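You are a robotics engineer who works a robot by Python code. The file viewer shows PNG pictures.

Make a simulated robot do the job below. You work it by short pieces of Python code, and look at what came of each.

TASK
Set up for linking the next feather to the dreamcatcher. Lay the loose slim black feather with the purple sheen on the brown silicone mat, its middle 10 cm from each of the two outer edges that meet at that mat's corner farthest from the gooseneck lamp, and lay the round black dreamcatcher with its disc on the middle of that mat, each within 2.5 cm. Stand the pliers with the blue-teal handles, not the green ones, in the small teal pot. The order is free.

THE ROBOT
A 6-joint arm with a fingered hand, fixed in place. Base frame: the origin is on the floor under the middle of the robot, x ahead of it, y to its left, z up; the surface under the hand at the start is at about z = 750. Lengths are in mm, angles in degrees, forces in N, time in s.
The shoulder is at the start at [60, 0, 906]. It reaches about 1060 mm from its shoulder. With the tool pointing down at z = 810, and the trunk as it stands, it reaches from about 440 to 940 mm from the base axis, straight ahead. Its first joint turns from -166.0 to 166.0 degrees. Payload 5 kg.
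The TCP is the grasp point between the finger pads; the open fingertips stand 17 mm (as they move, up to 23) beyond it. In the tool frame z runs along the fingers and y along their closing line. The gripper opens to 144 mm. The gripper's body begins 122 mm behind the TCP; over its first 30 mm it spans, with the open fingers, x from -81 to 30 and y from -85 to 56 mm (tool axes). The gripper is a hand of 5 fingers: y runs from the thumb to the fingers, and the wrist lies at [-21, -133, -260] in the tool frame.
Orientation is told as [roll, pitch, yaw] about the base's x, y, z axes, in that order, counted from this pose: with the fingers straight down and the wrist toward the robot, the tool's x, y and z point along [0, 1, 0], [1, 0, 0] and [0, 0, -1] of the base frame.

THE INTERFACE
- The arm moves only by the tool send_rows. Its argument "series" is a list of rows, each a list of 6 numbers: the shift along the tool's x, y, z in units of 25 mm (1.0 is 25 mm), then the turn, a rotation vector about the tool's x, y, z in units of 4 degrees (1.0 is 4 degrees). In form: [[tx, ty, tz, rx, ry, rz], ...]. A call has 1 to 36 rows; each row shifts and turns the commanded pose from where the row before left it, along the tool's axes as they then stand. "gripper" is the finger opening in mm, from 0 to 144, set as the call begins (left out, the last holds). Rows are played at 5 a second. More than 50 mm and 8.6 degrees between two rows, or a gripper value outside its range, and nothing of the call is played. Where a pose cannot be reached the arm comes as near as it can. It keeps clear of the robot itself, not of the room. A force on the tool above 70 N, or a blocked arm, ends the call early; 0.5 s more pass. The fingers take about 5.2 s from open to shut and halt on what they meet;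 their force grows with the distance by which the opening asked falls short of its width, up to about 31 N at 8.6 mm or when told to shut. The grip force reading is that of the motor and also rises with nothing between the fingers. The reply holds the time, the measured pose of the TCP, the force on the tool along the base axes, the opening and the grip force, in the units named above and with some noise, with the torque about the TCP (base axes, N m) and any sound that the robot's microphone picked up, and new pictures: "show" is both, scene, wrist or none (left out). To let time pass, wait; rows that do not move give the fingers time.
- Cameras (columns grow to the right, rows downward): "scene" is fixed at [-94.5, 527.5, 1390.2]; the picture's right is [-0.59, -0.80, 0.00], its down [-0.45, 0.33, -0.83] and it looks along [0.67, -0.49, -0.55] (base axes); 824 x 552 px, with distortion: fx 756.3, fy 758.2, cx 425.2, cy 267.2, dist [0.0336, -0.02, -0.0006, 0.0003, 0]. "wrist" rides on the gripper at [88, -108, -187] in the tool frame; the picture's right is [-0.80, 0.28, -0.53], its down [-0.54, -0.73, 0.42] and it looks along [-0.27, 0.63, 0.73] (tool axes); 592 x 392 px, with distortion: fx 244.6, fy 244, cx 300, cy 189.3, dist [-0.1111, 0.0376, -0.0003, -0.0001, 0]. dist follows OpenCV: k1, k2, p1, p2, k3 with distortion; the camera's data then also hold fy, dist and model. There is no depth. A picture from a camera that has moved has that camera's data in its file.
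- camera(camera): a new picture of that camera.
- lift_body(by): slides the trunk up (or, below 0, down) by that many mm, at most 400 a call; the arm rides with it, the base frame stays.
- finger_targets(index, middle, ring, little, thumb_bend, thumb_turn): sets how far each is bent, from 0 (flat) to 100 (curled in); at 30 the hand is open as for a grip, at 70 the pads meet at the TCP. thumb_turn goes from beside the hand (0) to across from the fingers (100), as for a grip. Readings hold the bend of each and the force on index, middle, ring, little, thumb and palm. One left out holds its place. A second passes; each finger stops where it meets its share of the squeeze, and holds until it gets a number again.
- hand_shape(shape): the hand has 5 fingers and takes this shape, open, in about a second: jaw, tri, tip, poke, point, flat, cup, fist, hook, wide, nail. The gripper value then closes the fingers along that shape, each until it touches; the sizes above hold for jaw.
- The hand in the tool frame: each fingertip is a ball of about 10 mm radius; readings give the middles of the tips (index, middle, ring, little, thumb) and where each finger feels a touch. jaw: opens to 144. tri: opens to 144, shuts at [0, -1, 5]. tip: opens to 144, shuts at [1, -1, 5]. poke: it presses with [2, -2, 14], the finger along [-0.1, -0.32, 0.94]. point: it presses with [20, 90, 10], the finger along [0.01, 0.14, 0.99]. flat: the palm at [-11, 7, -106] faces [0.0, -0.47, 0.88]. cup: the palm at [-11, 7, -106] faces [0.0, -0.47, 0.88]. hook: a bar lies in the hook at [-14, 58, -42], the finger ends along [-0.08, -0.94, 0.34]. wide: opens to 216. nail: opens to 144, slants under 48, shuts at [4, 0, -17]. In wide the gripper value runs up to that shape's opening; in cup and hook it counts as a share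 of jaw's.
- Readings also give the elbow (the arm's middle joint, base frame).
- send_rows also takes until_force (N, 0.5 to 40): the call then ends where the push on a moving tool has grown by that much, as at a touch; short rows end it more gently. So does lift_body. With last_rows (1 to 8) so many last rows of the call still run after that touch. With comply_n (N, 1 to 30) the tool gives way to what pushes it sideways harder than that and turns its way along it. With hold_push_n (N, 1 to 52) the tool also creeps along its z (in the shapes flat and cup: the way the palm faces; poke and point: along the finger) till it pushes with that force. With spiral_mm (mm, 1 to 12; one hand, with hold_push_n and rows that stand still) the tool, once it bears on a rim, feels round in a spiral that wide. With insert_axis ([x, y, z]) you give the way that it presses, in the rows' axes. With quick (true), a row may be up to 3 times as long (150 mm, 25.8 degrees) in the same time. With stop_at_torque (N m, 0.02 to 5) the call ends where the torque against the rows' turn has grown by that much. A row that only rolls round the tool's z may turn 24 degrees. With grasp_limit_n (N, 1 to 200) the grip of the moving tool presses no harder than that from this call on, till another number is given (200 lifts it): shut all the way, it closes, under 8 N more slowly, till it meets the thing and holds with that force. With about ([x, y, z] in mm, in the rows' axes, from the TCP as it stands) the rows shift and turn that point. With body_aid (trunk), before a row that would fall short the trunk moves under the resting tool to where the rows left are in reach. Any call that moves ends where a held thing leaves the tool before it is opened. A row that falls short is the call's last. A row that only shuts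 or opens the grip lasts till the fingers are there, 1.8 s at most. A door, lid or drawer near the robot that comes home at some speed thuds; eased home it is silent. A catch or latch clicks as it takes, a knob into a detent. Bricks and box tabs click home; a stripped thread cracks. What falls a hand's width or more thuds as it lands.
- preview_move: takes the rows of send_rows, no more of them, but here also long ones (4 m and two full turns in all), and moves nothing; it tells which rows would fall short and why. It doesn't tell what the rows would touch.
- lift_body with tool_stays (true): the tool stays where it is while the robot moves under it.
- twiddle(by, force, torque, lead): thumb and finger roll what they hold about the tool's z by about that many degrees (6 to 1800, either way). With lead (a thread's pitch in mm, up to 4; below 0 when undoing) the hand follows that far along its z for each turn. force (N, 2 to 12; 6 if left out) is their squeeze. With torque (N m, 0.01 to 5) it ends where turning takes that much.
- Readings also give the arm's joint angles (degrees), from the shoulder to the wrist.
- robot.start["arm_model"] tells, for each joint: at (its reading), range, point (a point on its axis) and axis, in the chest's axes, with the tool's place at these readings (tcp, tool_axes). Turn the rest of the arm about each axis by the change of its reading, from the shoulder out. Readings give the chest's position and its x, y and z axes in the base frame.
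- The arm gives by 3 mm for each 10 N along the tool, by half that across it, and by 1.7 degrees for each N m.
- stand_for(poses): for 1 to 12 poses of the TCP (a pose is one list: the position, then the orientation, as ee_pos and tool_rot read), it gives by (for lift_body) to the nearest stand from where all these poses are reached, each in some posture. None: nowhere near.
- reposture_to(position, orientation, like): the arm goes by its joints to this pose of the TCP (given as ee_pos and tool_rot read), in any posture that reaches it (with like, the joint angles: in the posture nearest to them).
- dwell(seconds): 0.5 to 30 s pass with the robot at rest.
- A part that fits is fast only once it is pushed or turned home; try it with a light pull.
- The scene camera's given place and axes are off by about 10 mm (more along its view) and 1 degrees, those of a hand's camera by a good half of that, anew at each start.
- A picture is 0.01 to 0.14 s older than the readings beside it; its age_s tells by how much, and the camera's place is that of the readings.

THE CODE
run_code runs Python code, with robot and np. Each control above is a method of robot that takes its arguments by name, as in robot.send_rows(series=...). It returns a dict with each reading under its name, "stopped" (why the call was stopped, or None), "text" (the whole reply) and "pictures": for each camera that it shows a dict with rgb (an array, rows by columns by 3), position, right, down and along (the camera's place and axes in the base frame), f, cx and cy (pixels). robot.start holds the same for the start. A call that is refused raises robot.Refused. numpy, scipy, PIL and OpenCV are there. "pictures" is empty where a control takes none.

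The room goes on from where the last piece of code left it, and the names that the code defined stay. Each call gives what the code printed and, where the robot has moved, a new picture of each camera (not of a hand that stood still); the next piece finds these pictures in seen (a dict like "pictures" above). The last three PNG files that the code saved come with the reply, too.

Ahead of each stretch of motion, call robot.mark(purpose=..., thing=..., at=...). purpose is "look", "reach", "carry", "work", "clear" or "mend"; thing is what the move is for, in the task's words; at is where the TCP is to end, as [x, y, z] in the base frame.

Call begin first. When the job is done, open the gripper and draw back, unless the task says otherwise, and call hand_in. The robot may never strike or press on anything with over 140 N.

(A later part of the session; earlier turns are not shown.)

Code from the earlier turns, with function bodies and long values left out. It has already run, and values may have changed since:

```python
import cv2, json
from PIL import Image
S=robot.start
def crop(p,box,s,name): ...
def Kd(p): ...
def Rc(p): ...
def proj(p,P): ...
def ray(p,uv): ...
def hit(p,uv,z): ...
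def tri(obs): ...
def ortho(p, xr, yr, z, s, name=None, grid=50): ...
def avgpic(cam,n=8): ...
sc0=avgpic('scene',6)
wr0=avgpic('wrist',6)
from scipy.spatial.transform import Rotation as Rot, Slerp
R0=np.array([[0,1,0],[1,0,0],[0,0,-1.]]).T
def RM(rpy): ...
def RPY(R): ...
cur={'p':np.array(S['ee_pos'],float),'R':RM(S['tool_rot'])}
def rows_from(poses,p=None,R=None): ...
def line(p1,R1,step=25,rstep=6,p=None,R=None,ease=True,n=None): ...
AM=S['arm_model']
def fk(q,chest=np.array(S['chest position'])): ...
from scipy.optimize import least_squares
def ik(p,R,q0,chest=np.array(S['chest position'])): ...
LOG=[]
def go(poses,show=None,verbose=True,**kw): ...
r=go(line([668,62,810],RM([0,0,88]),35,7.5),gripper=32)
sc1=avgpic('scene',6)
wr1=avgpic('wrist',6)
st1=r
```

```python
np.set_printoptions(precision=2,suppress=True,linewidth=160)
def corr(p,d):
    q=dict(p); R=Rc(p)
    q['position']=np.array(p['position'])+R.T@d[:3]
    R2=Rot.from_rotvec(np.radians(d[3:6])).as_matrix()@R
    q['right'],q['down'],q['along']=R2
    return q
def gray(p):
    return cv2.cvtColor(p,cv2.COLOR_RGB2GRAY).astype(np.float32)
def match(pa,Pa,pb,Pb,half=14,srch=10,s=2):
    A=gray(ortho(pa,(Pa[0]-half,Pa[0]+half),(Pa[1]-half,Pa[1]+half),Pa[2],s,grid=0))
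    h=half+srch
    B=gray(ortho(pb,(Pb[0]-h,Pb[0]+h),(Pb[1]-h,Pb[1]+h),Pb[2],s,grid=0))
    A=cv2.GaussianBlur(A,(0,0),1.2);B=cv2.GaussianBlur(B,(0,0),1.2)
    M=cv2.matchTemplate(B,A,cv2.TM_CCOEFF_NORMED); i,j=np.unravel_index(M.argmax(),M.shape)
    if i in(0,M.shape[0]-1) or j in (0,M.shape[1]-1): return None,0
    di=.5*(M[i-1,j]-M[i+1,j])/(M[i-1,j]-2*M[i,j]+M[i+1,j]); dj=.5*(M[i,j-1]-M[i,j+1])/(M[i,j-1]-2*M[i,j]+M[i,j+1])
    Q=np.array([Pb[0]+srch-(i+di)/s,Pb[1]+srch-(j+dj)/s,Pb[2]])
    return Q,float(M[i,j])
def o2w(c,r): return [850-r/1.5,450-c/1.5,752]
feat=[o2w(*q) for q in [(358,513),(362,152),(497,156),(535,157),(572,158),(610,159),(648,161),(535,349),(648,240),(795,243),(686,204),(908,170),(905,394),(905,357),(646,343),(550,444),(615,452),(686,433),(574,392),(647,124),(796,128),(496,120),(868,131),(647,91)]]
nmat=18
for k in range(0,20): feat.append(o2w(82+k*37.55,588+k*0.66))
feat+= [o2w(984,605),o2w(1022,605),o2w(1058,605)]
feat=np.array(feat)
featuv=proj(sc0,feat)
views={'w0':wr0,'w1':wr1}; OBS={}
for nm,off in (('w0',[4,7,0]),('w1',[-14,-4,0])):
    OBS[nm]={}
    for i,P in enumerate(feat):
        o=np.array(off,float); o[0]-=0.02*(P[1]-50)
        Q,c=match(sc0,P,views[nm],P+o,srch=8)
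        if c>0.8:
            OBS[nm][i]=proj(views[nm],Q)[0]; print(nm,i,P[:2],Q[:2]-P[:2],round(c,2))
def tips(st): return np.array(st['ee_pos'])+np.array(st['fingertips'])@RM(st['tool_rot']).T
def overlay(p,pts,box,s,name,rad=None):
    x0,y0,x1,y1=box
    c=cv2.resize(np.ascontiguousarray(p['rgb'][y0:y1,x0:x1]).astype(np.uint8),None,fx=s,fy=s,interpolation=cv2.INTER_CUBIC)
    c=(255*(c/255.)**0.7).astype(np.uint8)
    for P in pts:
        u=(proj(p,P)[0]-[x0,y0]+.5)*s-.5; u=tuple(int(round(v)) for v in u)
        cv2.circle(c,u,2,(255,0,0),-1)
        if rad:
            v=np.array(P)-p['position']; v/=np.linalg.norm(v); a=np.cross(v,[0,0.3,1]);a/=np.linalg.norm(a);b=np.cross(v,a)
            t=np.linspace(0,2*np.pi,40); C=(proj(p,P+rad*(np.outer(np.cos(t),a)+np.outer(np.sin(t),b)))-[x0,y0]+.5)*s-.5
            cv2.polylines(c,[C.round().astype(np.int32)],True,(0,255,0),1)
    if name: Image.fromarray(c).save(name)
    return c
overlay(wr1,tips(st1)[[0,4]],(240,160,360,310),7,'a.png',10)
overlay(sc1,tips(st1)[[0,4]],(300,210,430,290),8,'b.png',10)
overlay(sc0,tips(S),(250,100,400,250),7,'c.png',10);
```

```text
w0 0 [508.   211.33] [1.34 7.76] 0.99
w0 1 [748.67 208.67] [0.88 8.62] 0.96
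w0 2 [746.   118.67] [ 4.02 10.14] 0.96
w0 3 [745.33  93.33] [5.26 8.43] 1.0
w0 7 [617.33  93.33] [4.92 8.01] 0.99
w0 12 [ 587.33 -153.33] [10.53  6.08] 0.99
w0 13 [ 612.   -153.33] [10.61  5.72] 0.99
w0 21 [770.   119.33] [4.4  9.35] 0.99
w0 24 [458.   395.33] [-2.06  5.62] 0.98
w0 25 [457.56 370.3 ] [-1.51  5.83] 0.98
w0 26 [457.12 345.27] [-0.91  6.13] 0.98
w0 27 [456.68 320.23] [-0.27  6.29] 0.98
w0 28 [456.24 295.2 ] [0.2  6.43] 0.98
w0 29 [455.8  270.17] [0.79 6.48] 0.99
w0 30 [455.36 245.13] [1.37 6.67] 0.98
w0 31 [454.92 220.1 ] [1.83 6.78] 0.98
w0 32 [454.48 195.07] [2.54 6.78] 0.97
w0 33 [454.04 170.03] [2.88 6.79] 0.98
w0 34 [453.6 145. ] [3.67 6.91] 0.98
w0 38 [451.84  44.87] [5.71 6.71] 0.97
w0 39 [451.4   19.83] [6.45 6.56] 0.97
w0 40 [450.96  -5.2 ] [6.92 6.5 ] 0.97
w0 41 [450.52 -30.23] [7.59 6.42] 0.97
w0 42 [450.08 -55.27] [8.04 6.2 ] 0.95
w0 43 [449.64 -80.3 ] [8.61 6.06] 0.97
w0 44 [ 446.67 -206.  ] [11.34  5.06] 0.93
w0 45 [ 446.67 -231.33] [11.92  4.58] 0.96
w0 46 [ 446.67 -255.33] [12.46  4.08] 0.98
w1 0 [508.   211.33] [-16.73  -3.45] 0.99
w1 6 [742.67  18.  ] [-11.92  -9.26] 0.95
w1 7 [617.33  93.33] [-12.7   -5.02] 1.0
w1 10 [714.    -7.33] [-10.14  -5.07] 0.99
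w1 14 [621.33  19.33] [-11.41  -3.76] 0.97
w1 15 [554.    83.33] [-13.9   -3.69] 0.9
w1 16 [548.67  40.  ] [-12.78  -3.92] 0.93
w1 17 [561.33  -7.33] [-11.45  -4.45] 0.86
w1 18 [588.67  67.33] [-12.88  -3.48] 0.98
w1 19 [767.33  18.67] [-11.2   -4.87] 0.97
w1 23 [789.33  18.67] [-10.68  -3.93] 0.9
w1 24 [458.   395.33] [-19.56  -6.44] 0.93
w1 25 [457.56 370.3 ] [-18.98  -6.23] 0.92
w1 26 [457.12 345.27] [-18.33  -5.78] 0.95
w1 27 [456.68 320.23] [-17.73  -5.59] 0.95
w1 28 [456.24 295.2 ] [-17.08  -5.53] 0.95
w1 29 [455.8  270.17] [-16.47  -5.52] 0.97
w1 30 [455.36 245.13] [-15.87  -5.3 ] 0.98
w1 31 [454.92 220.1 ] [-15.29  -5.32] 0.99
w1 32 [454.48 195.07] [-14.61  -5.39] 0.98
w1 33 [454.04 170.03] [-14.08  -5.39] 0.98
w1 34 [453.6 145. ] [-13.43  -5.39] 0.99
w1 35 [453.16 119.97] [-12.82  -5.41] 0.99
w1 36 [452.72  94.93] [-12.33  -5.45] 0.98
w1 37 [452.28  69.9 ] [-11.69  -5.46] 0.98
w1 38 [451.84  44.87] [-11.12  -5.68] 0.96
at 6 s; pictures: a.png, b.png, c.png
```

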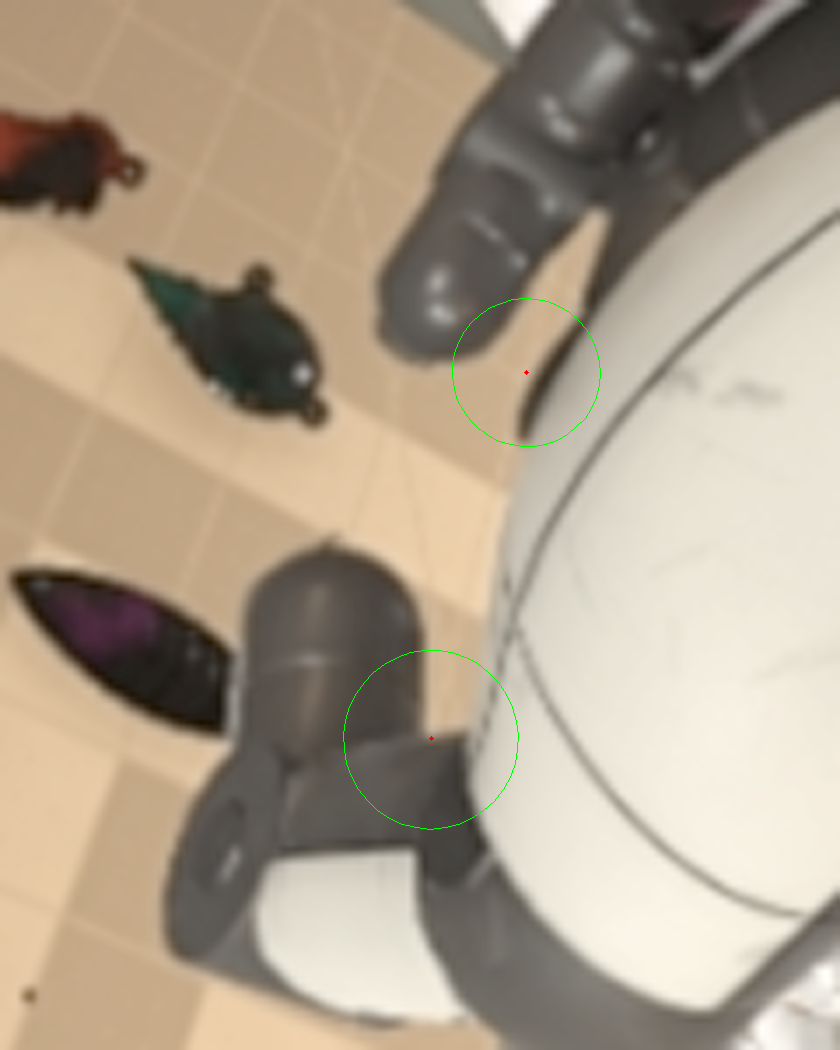

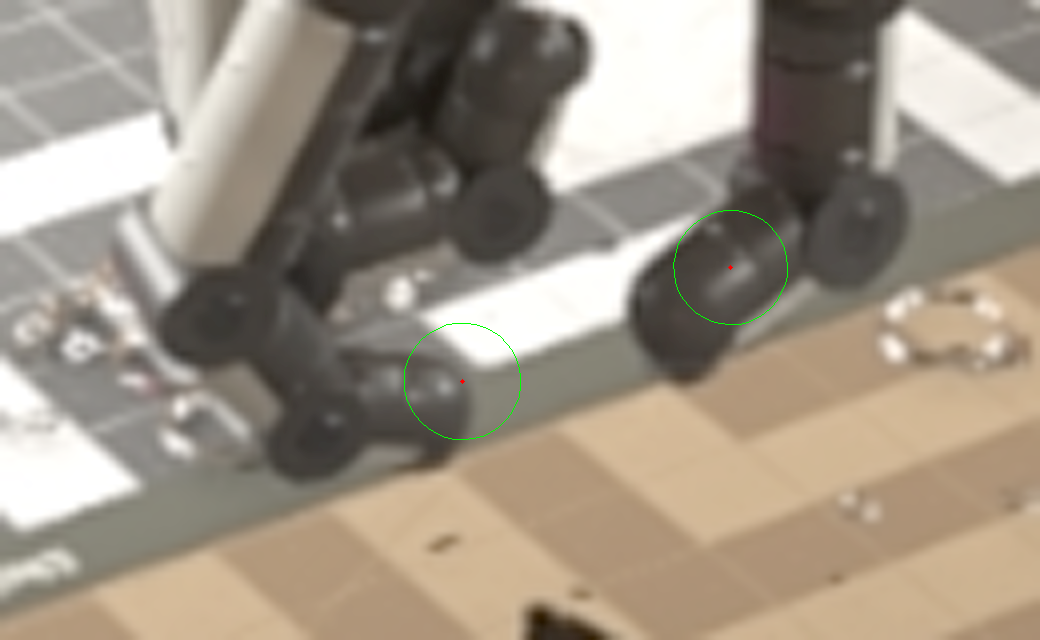

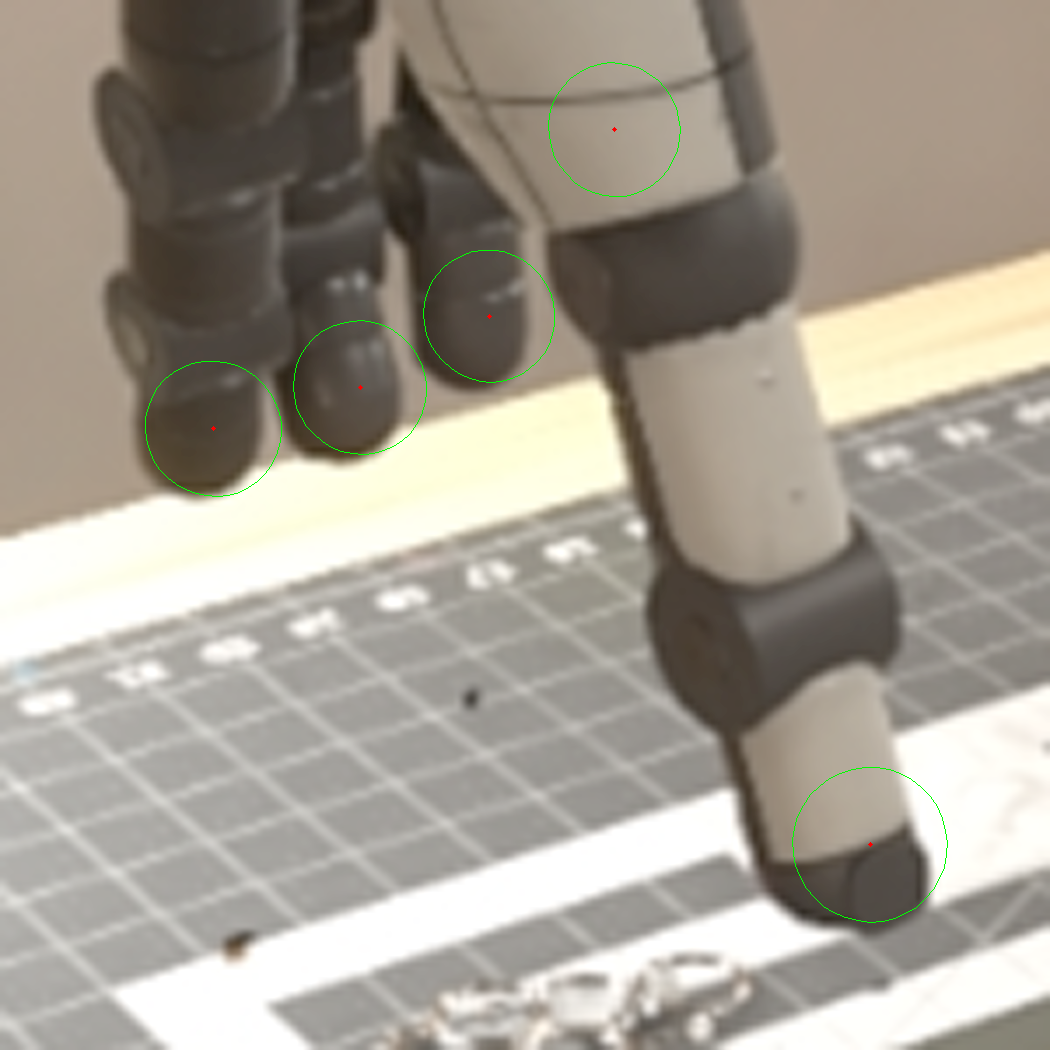

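```python
OBS['w1'].pop(6,None); OBS['w0'].pop(2,None)
TIPOBS=[('s',sc0,tips(S)[0],(278.3,161.3),1.0),('s',sc0,tips(S)[1],(298.4,156.7),1.0),('s',sc0,tips(S)[2],(317.0,146.7),1.0),('s',sc0,tips(S)[4],(370.4,221.0),1.5),
        ('s',sc1,tips(st1)[0],(351.1,259.6),1.5),('s',sc1,tips(st1)[4],(385.8,247.3),2)]
WT=[('w',wr1,tips(st1)[0],(303.9,201.0),1.5),('w',wr1,tips(st1)[4],(287.4,250.3),2.5)]
def ba(tipobs,zprior=(752,8)):
    names=list(OBS); ids=sorted(set(i for n in names for i in OBS[n]))
    def unpack(x): return x[:6],x[6:12],x[12],x[13],x[14:].reshape(-1,6)
    def f(x):
        ds,dw,z,dz,dv=unpack(x); res=[ds[:3]/[8,8,14],ds[3:]/1,dw[:3]/[6,6,8],dw[3:]/.7,[(z-zprior[0])/zprior[1],(dz-1)/.7],(dv/[.4,.4,.4,.06,.06,.06]).ravel()]
        s=corr(sc0,ds); P=hit(s,featuv,z); P[nmat+1:]=hit(s,featuv[nmat+1:],z-dz)
        for k,n in enumerate(names):
            w=corr(views[n],dw+dv[k]); ii=list(OBS[n])
            res.append(((proj(w,P[ii])-np.array([OBS[n][i] for i in ii]))/.35).ravel())
        for c,p,X,uv,sg in tipobs: res.append((proj(corr(p,ds if c=='s' else dw),X)[0]-uv)/sg)
        return np.concatenate(res)
    x0=np.zeros(14+6*len(names)); x0[12]=752; x0[13]=1
    r=least_squares(f,x0,loss='soft_l1',f_scale=2)
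    sd=np.sqrt(np.diag(np.linalg.inv(r.jac.T@r.jac)))
    print('scene',r.x[:6],sd[:6]);print('wrist',r.x[6:12],sd[6:12]);print('z',r.x[12:14],sd[12:14],'rms',np.sqrt(np.mean(r.fun**2))); print('views',r.x[14:].reshape(-1,6)); print('tips',r.fun[-2*len(tipobs):])
    return r.x[:6],r.x[6:12],r.x[12]
DS,DW,ZM=ba(TIPOBS)
print([proj(corr(p,DW),X)[0]-uv for c,p,X,uv,s in WT])
DS,DW,ZM=ba(TIPOBS+WT)
ortho(corr(wr1,DW),(420,800),(-200,420),ZM,2,'a.png')
ortho(corr(sc0,DS),(420,800),(-200,420),ZM,2,'b.png')
overlay(corr(wr1,DW),tips(st1)[[0,4]],(240,160,360,310),7,'c.png',10);
```

```text
scene [-3.54  9.22  0.6  -0.81 -0.51  0.25] [3.68 1.08 3.25 0.05 0.24 0.17]
wrist [ 9.78  4.51 -3.24  0.55 -0.43 -0.49] [1.42 1.23 1.25 0.17 0.17 0.22]
z [756.63   1.06] [1.02 0.16] rms 0.6666793600248533
views [[-0.05 -0.02 -0.1   0.01  0.   -0.01]
 [ 0.08  0.04  0.09 -0.01 -0.01  0.  ]]
tips [-1.31  0.7  -0.42 -0.32 -0.52 -0.31  0.48 -0.37  1.33  0.83  0.44 -0.19]
[array([-1.31,  4.31]), array([0.43, 5.72])]
scene [-2.35  9.62 -0.92 -0.81 -0.48  0.29] [3.35 1.03 3.   0.05 0.21 0.16]
wrist [ 9.32  5.74 -3.69  0.5  -0.46 -0.44] [1.15 1.14 1.2  0.15 0.15 0.2 ]
z [755.62   1.08] [0.97 0.16] rms 0.7081598050983745
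views [[ 0.02 -0.24 -0.12 -0.02 -0.01 -0.01]
 [ 0.06 -0.01  0.15 -0.    0.    0.01]]
tips [-1.62  0.51 -0.75 -0.48 -0.87 -0.44  0.02 -0.56  1.13  0.66  0.29 -0.29 -0.67  2.14  0.32  1.72]
at 6 s; pictures: a.png, b.png, c.png
```

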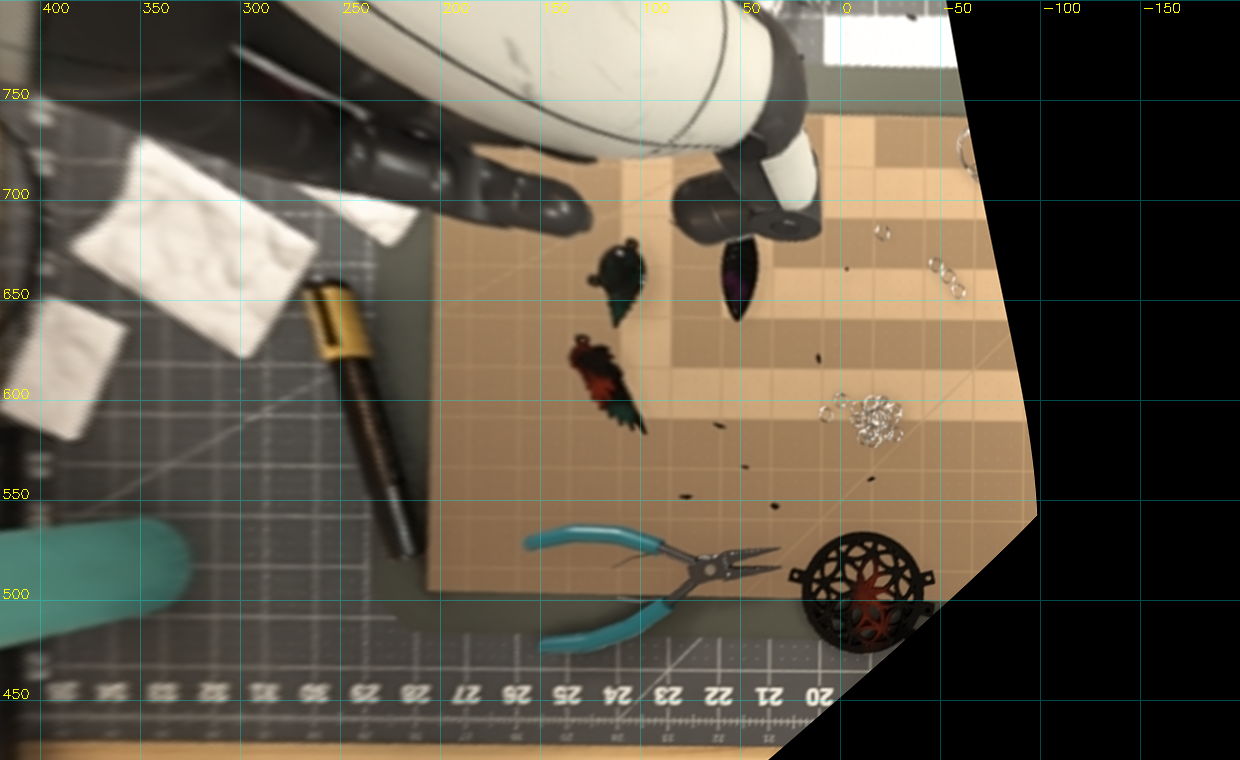

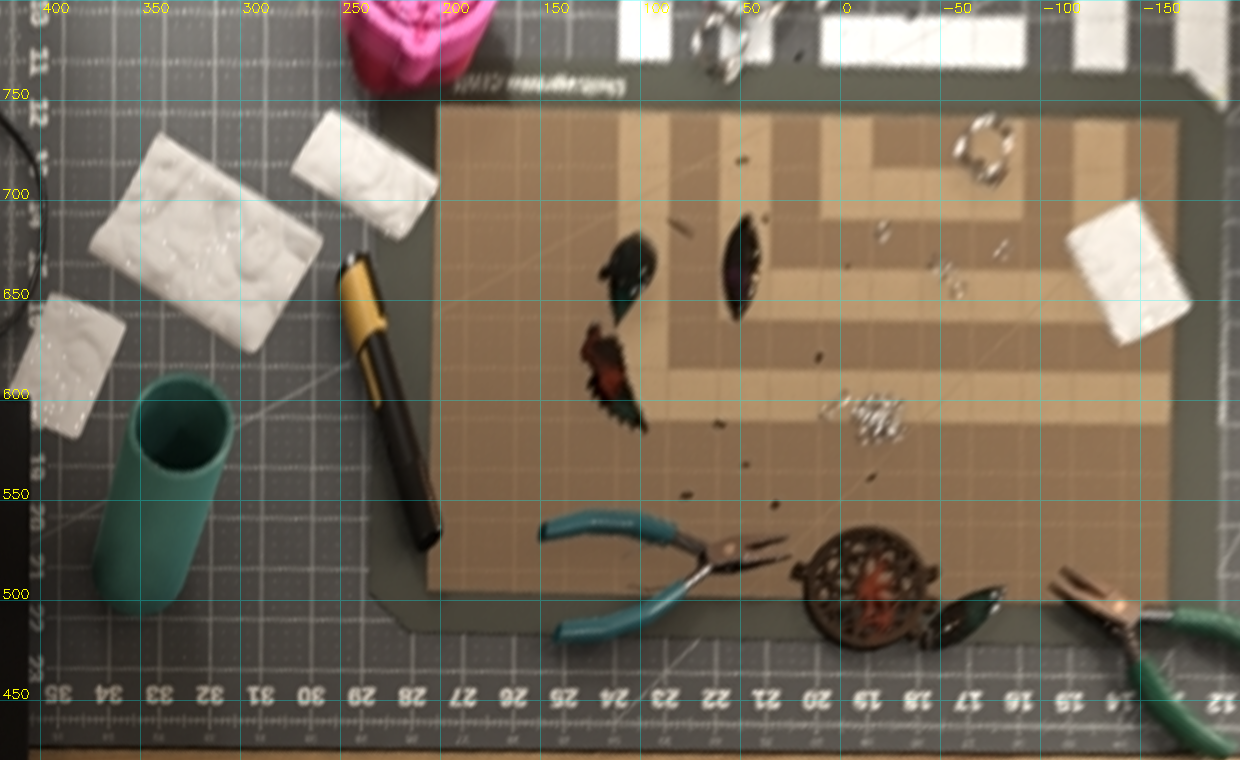

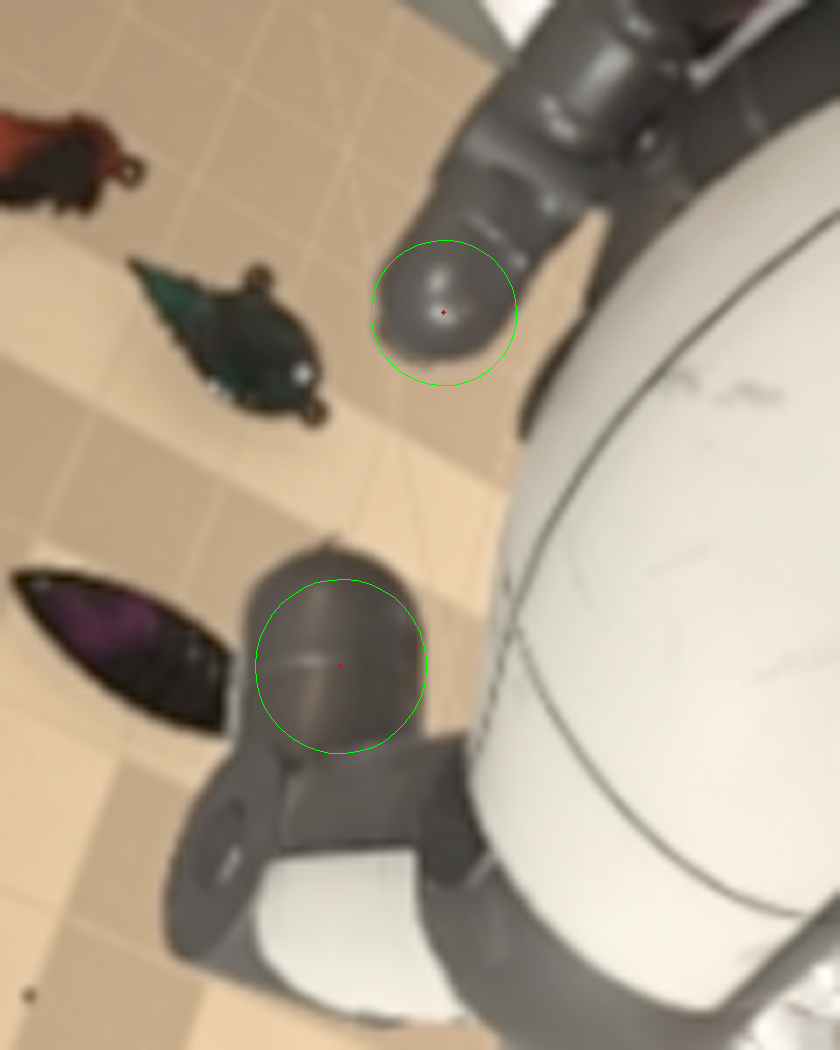

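```python
def sync(r=None,rot=False):
    r=r or LOG[-1]; cur['p']=np.array(r['ee_pos'],float)
    if rot: cur['R']=RM(r['tool_rot'])
def brief(r):
    print({k:r.get(k) for k in ('stopped','clock','ee_pos','tool_rot','wrist_force','ft_torque','finger_gap','grip_force','finger forces')},'tips',r['fingertips'][0],r['fingertips'][4])
    known=('clock','ee_pos','tool_rot','wrist_force','ft_torque','finger_gap','grip_force','shape','bend','finger forces','fingertips','elbow','trunk','chest','joints allow')
    for l in r['text'].split('\n'):
        if not l.startswith(known): print('   ',l)
sync()
robot.mark(purpose='reach',thing='slim black feather with the purple sheen',at=[668.3,50.1,759])
r=go(line([668.3,50.1,759],RM([0,0,86]),14,4),verbose=False,gripper=29); brief(r)
sc2=avgpic('scene',6); wr2=avgpic('wrist',6); st2=r
overlay(corr(wr2,DW),tips(st2)[[0,4]],(230,160,360,310),7,'a.png',10);
overlay(corr(sc2,DS),tips(st2)[[0,4]],(310,240,440,330),8,'b.png',10);
ortho(corr(wr2,DW),(600,720),(-20,130),ZM+1,7,'c.png',grid=10);
```

```text
{'stopped': None, 'clock': 7.2, 'ee_pos': [668.7, 52.0, 757.9], 'tool_rot': [0.4, 0.1, 86.1], 'wrist_force': [-0.1, 0.5, 0.0], 'ft_torque': [0.0, 0.01, 0.02], 'finger_gap': 27.8, 'grip_force': 0.0, 'finger forces': [0.0, 0.1, 0.1, 0.1, 0.1, 0.1]} tips [2.9, 25.4, -15.6] [2.6, -25.9, -17.1]
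    joint angles: [7.6, 36.5, 0.0, 79.9, 14.7, 84.9, -133.8]
at 7 s; pictures: scene, wrist, a.png, b.png, c.png
```

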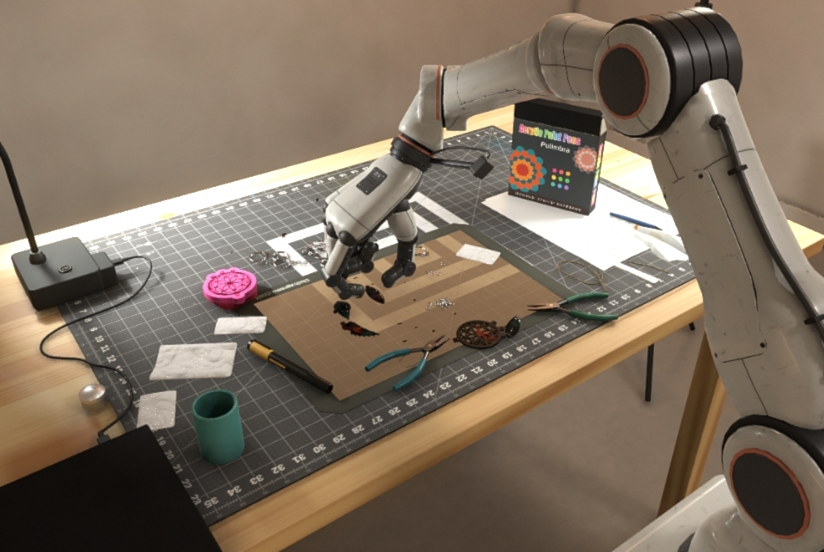

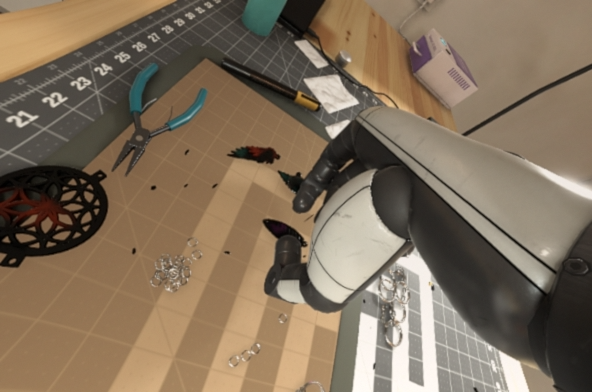

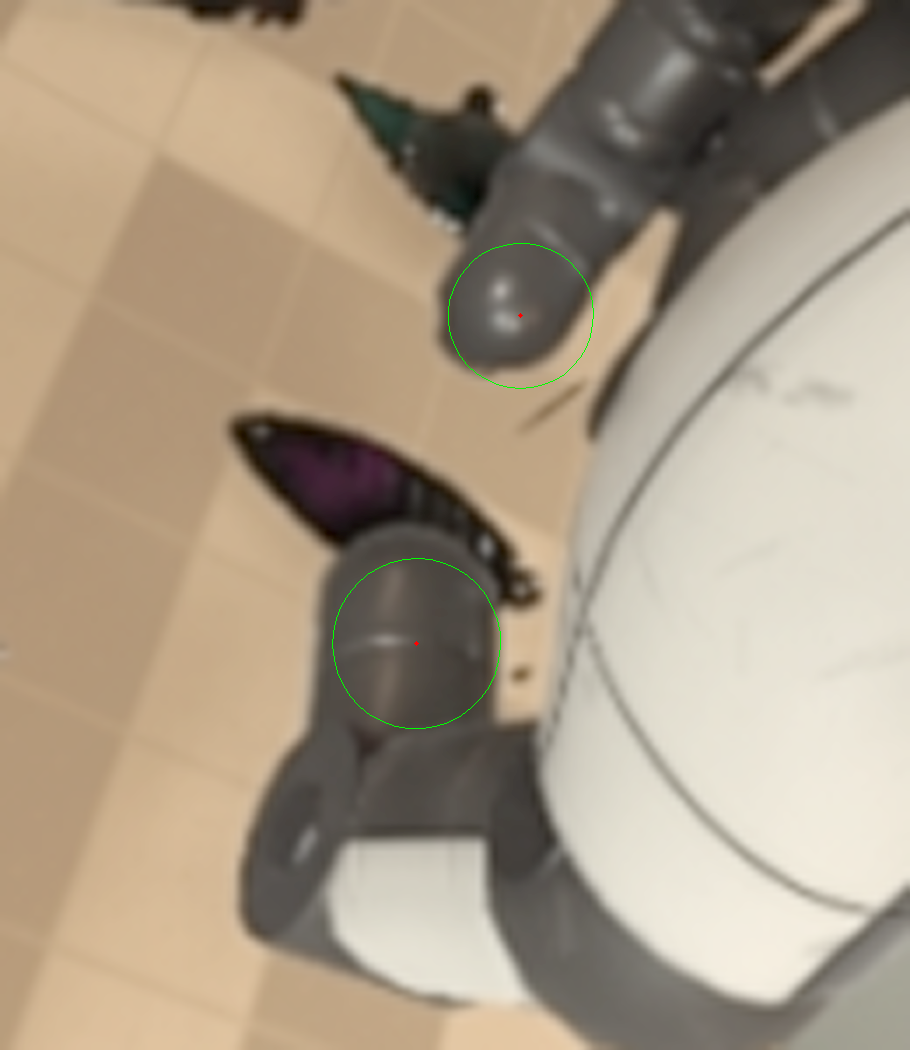

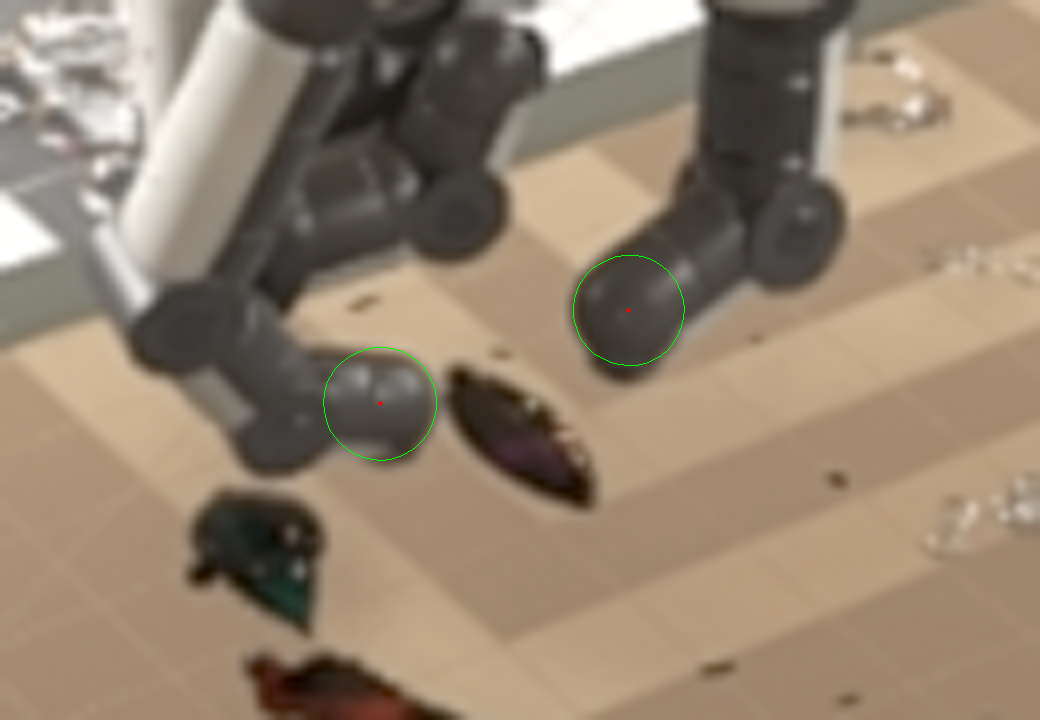

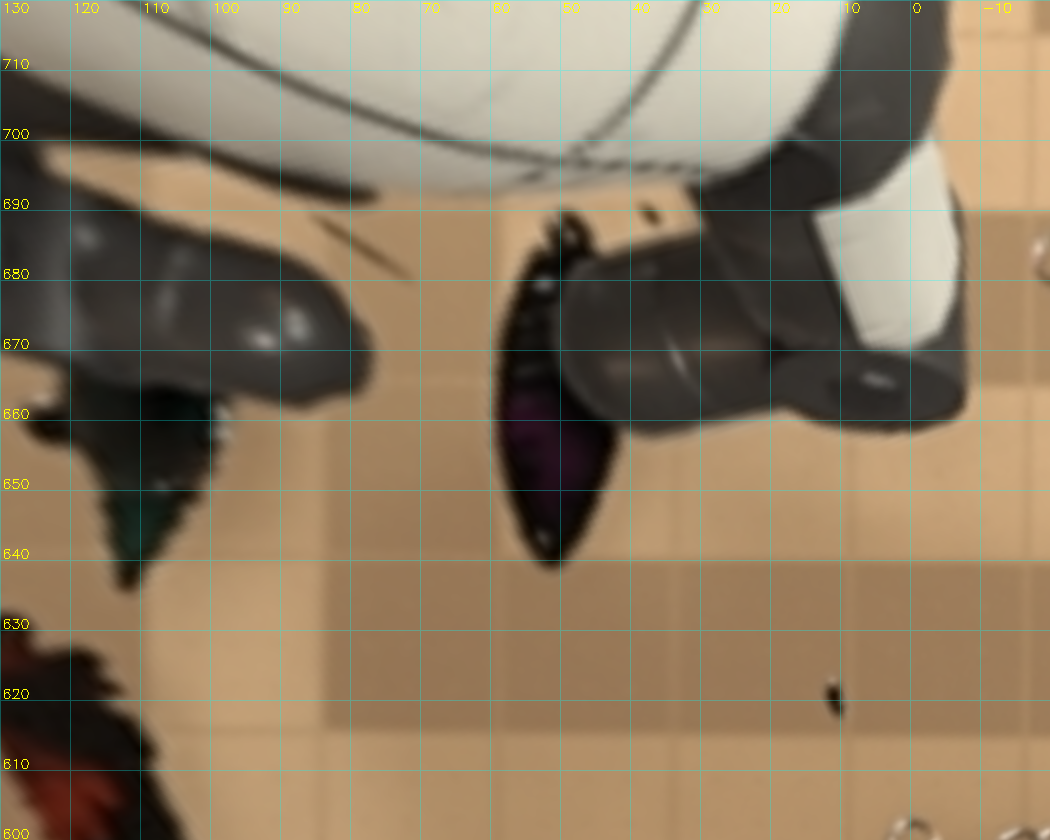

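```python
def still(n): return [(cur['p'].copy(),cur['R'].copy())]*n
robot.mark(purpose='reach',thing='slim black feather with the purple sheen',at=[668,50.3,750])
sync()
ps=line([668,50.4,754],cur['R'],n=2,ease=False); ps+=line([668,50.4,745],cur['R'],p=ps[-1][0],n=6,ease=False)
r=go(ps,verbose=False,until_force=2.0); brief(r)
```

```text
{'stopped': "stopped in row 8: the force on the tool changed by as much as was asked; the commanded pose now lies on the row's line, as far along as the tool got", 'clock': 9.2, 'ee_pos': [669.2, 50.1, 748.4], 'tool_rot': [0.4, 0.1, 86.1], 'wrist_force': [0.2, -0.6, 0.3], 'ft_torque': [-0.02, -0.02, -0.01], 'finger_gap': 28.9, 'grip_force': 0.0, 'finger forces': [0.2, 0.0, 0.0, 0.0, 0.0, 0.1]} tips [3.3, 25.0, -15.7] [2.6, -25.9, -17.1]
    joint angles: [7.8, 37.0, 0.0, 80.5, 15.3, 83.9, -134.3]
    stopped in row 8: the force on the tool changed by as much as was asked; the commanded pose now lies on the row's line, as far along as the tool got
at 9 s; pictures: scene, wrist
```

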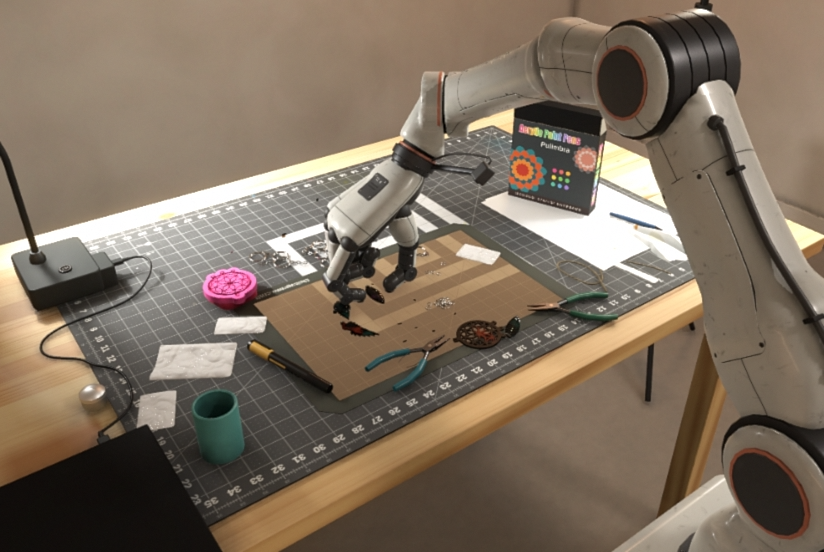

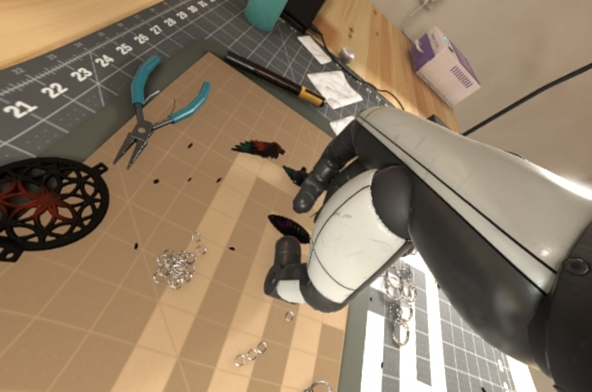

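```python
r=go(still(3),verbose=False,hold_push_n=3); brief(r)
r=go(still(9),verbose=False,hold_push_n=3,gripper=0,grasp_limit_n=5); brief(r)
sc3=avgpic('scene',4); wr3=avgpic('wrist',4); st3=r
overlay(corr(wr3,DW),tips(st3)[[0,4]],(230,160,360,310),7,'a.png');
overlay(corr(sc3,DS),tips(st3)[[0,4]],(310,240,440,330),8,'b.png');
```

```text
{'stopped': None, 'clock': 10.6, 'ee_pos': [669.2, 50.8, 747.3], 'tool_rot': [0.4, 0.0, 86.1], 'wrist_force': [0.0, -1.5, 4.5], 'ft_torque': [0.13, 0.05, 0.02], 'finger_gap': 29.7, 'grip_force': 0.2, 'finger forces': [3.5, 0.0, 0.0, 0.0, 0.0, 0.1]} tips [2.6, 23.7, -17.5] [2.6, -25.9, -17.1]
    mean force: [0.09, -0.2, 2.01]
    touch: [[8.8, 19.1, -5.8], -, -, -, -]
    joint angles: [7.7, 37.2, 0.0, 80.4, 15.5, 83.8, -134.3]
{'stopped': None, 'clock': 13.6, 'ee_pos': [668.4, 49.9, 747.4], 'tool_rot': [0.0, 0.1, 86.1], 'wrist_force': [0.3, 0.1, 2.3], 'ft_torque': [0.0, 0.0, 0.0], 'finger_gap': 10.8, 'grip_force': 4.5, 'finger forces': [5.7, 0.0, 0.0, 0.0, 4.5, 0.0]} tips [5.1, 15.1, -16.0] [2.8, -17.8, -18.2]
    mean force: [0.25, 1.11, 2.71]
    touch: [[-0.1, 7.4, -6.8], -, -, -, [-2.6, -10.1, -6.6]]
    joint angles: [7.7, 36.8, 0.0, 80.8, 15.6, 83.3, -134.3]
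at 15 s; pictures: scene, wrist, a.png, b.png
```

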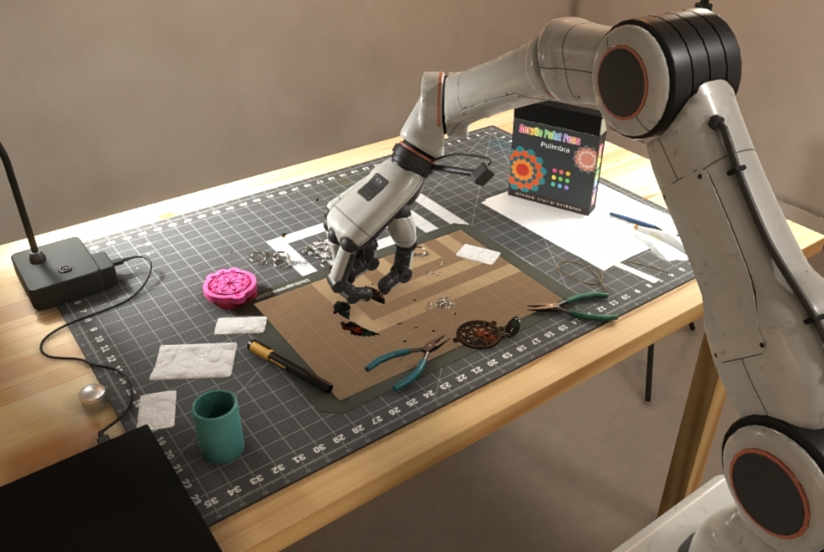

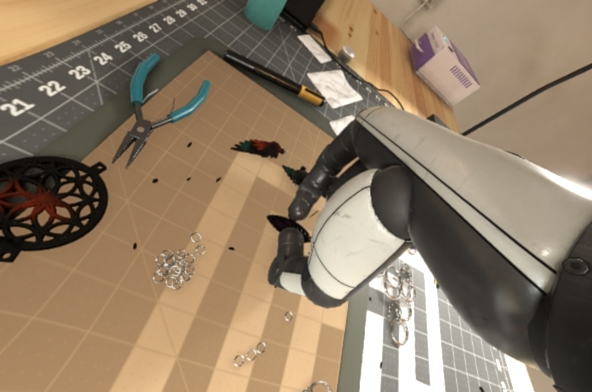

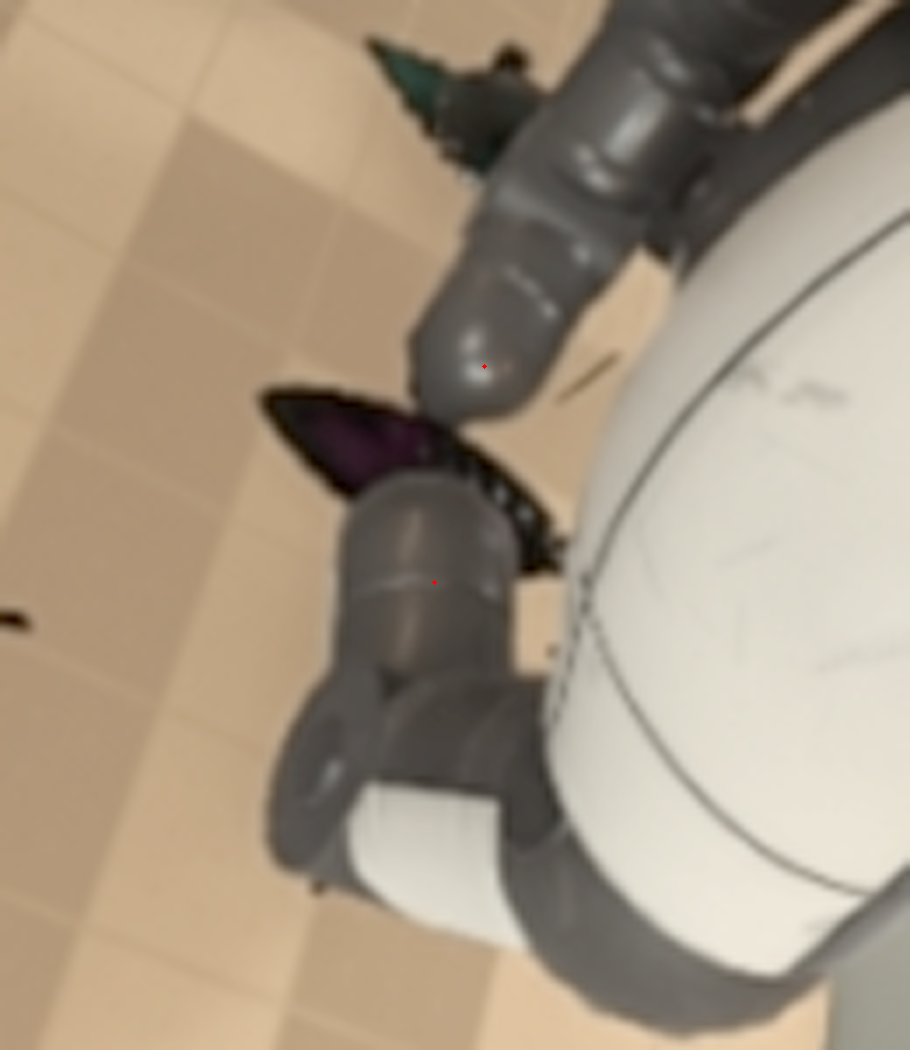

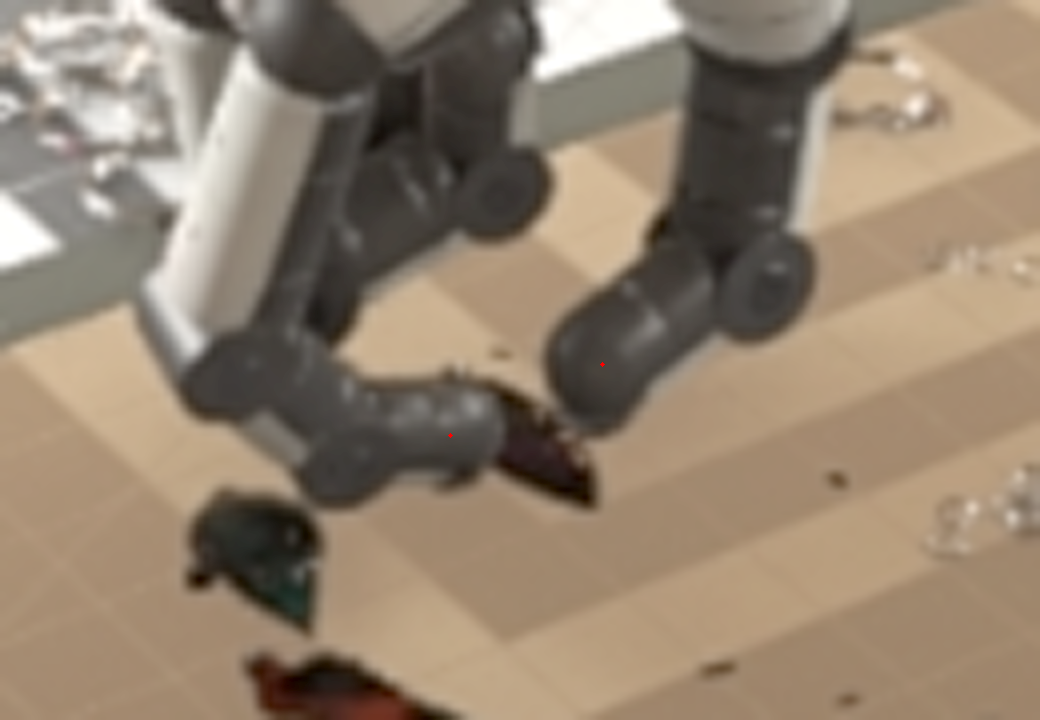

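```python
robot.mark(purpose='carry',thing='slim black feather with the purple sheen',at=[582,-86,748])
r=go(line(cur['p']+[0,0,24],cur['R'],n=3,ease=False),verbose=False); brief(r)
sc4=avgpic('scene',4); wr4=avgpic('wrist',4); st4=r
def addview(nm,p,thr=0.88):
    views[nm]=p; OBS[nm]={}; s=corr(sc0,DS); w=corr(p,DW); P=hit(s,featuv,ZM)
    for i in range(len(P)):
        uv=proj(w,P[i]+np.array([[16,16,0],[-16,16,0],[16,-16,0],[-16,-16,0]]))
        if uv.min()<0 or uv[:,0].max()>591 or uv[:,1].max()>391: continue
        Q,c=match(s,P[i],w,P[i],srch=4)
        if c>thr: OBS[nm][i]=proj(w,Q)[0]
    print(nm,list(OBS[nm]))
addview('w2',wr2); addview('w4',wr4)
DS,DW,ZM=ba(TIPOBS+WT,(753.6,0.6))
ortho(corr(sc0,DS),(460,790),(-210,260),ZM,2.8,'a.png',grid=50)
overlay(corr(wr4,DW),tips(st4)[[0,4]],(230,160,360,310),7,'b.png');
overlay(corr(sc4,DS),tips(st4)[[0,4]],(310,240,440,330),8,'c.png');
```

```text
{'stopped': None, 'clock': 16.6, 'ee_pos': [669.2, 51.6, 771.3], 'tool_rot': [0.1, 0.1, 86.2], 'wrist_force': [0.5, 0.3, -0.5], 'ft_torque': [0.03, 0.0, 0.03], 'finger_gap': 10.4, 'grip_force': 5.4, 'finger forces': [3.6, 0.0, 0.0, 0.0, 3.7, 0.0]} tips [4.0, 14.7, -15.8] [3.9, -17.7, -18.4]
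    touch: [[-2.0, 8.2, -7.4], -, -, -, [-0.7, -9.7, -7.1]]
    joint angles: [7.6, 35.4, 0.0, 79.8, 14.2, 85.6, -133.4]
w2 [0, 7, 10, 14, 15, 16, 18, 19, 23, 29, 30, 31, 32, 33, 34, 35, 36, 37]
w4 [0, 7, 10, 14, 15, 16, 18, 19, 23, 30, 31, 32, 33, 34, 35, 36, 37]
scene [-2.06 10.57 -3.32 -0.82 -0.51  0.28] [3.25 0.82 2.52 0.03 0.2  0.15]
wrist [ 9.05  6.7  -4.35  0.49 -0.47 -0.44] [1.06 1.01 1.02 0.14 0.14 0.18]
z [754.36   1.09] [0.58 0.1 ] rms 1.0982854630385261
views [[-0.04 -0.44 -0.25 -0.02 -0.01 -0.03]
 [-0.35 -0.19  0.46  0.01  0.02 -0.02]
 [-0.09  0.24  0.7  -0.01  0.01  0.04]
 [ 0.65  0.16 -1.23  0.   -0.03  0.  ]]
tips [-1.85  0.04 -1.05 -0.92 -1.22 -0.85 -0.33 -1.07  0.85  0.28  0.04 -0.55 -0.52  1.48  0.44  1.19]
at 17 s; pictures: scene, wrist, a.png, b.png, c.png
```

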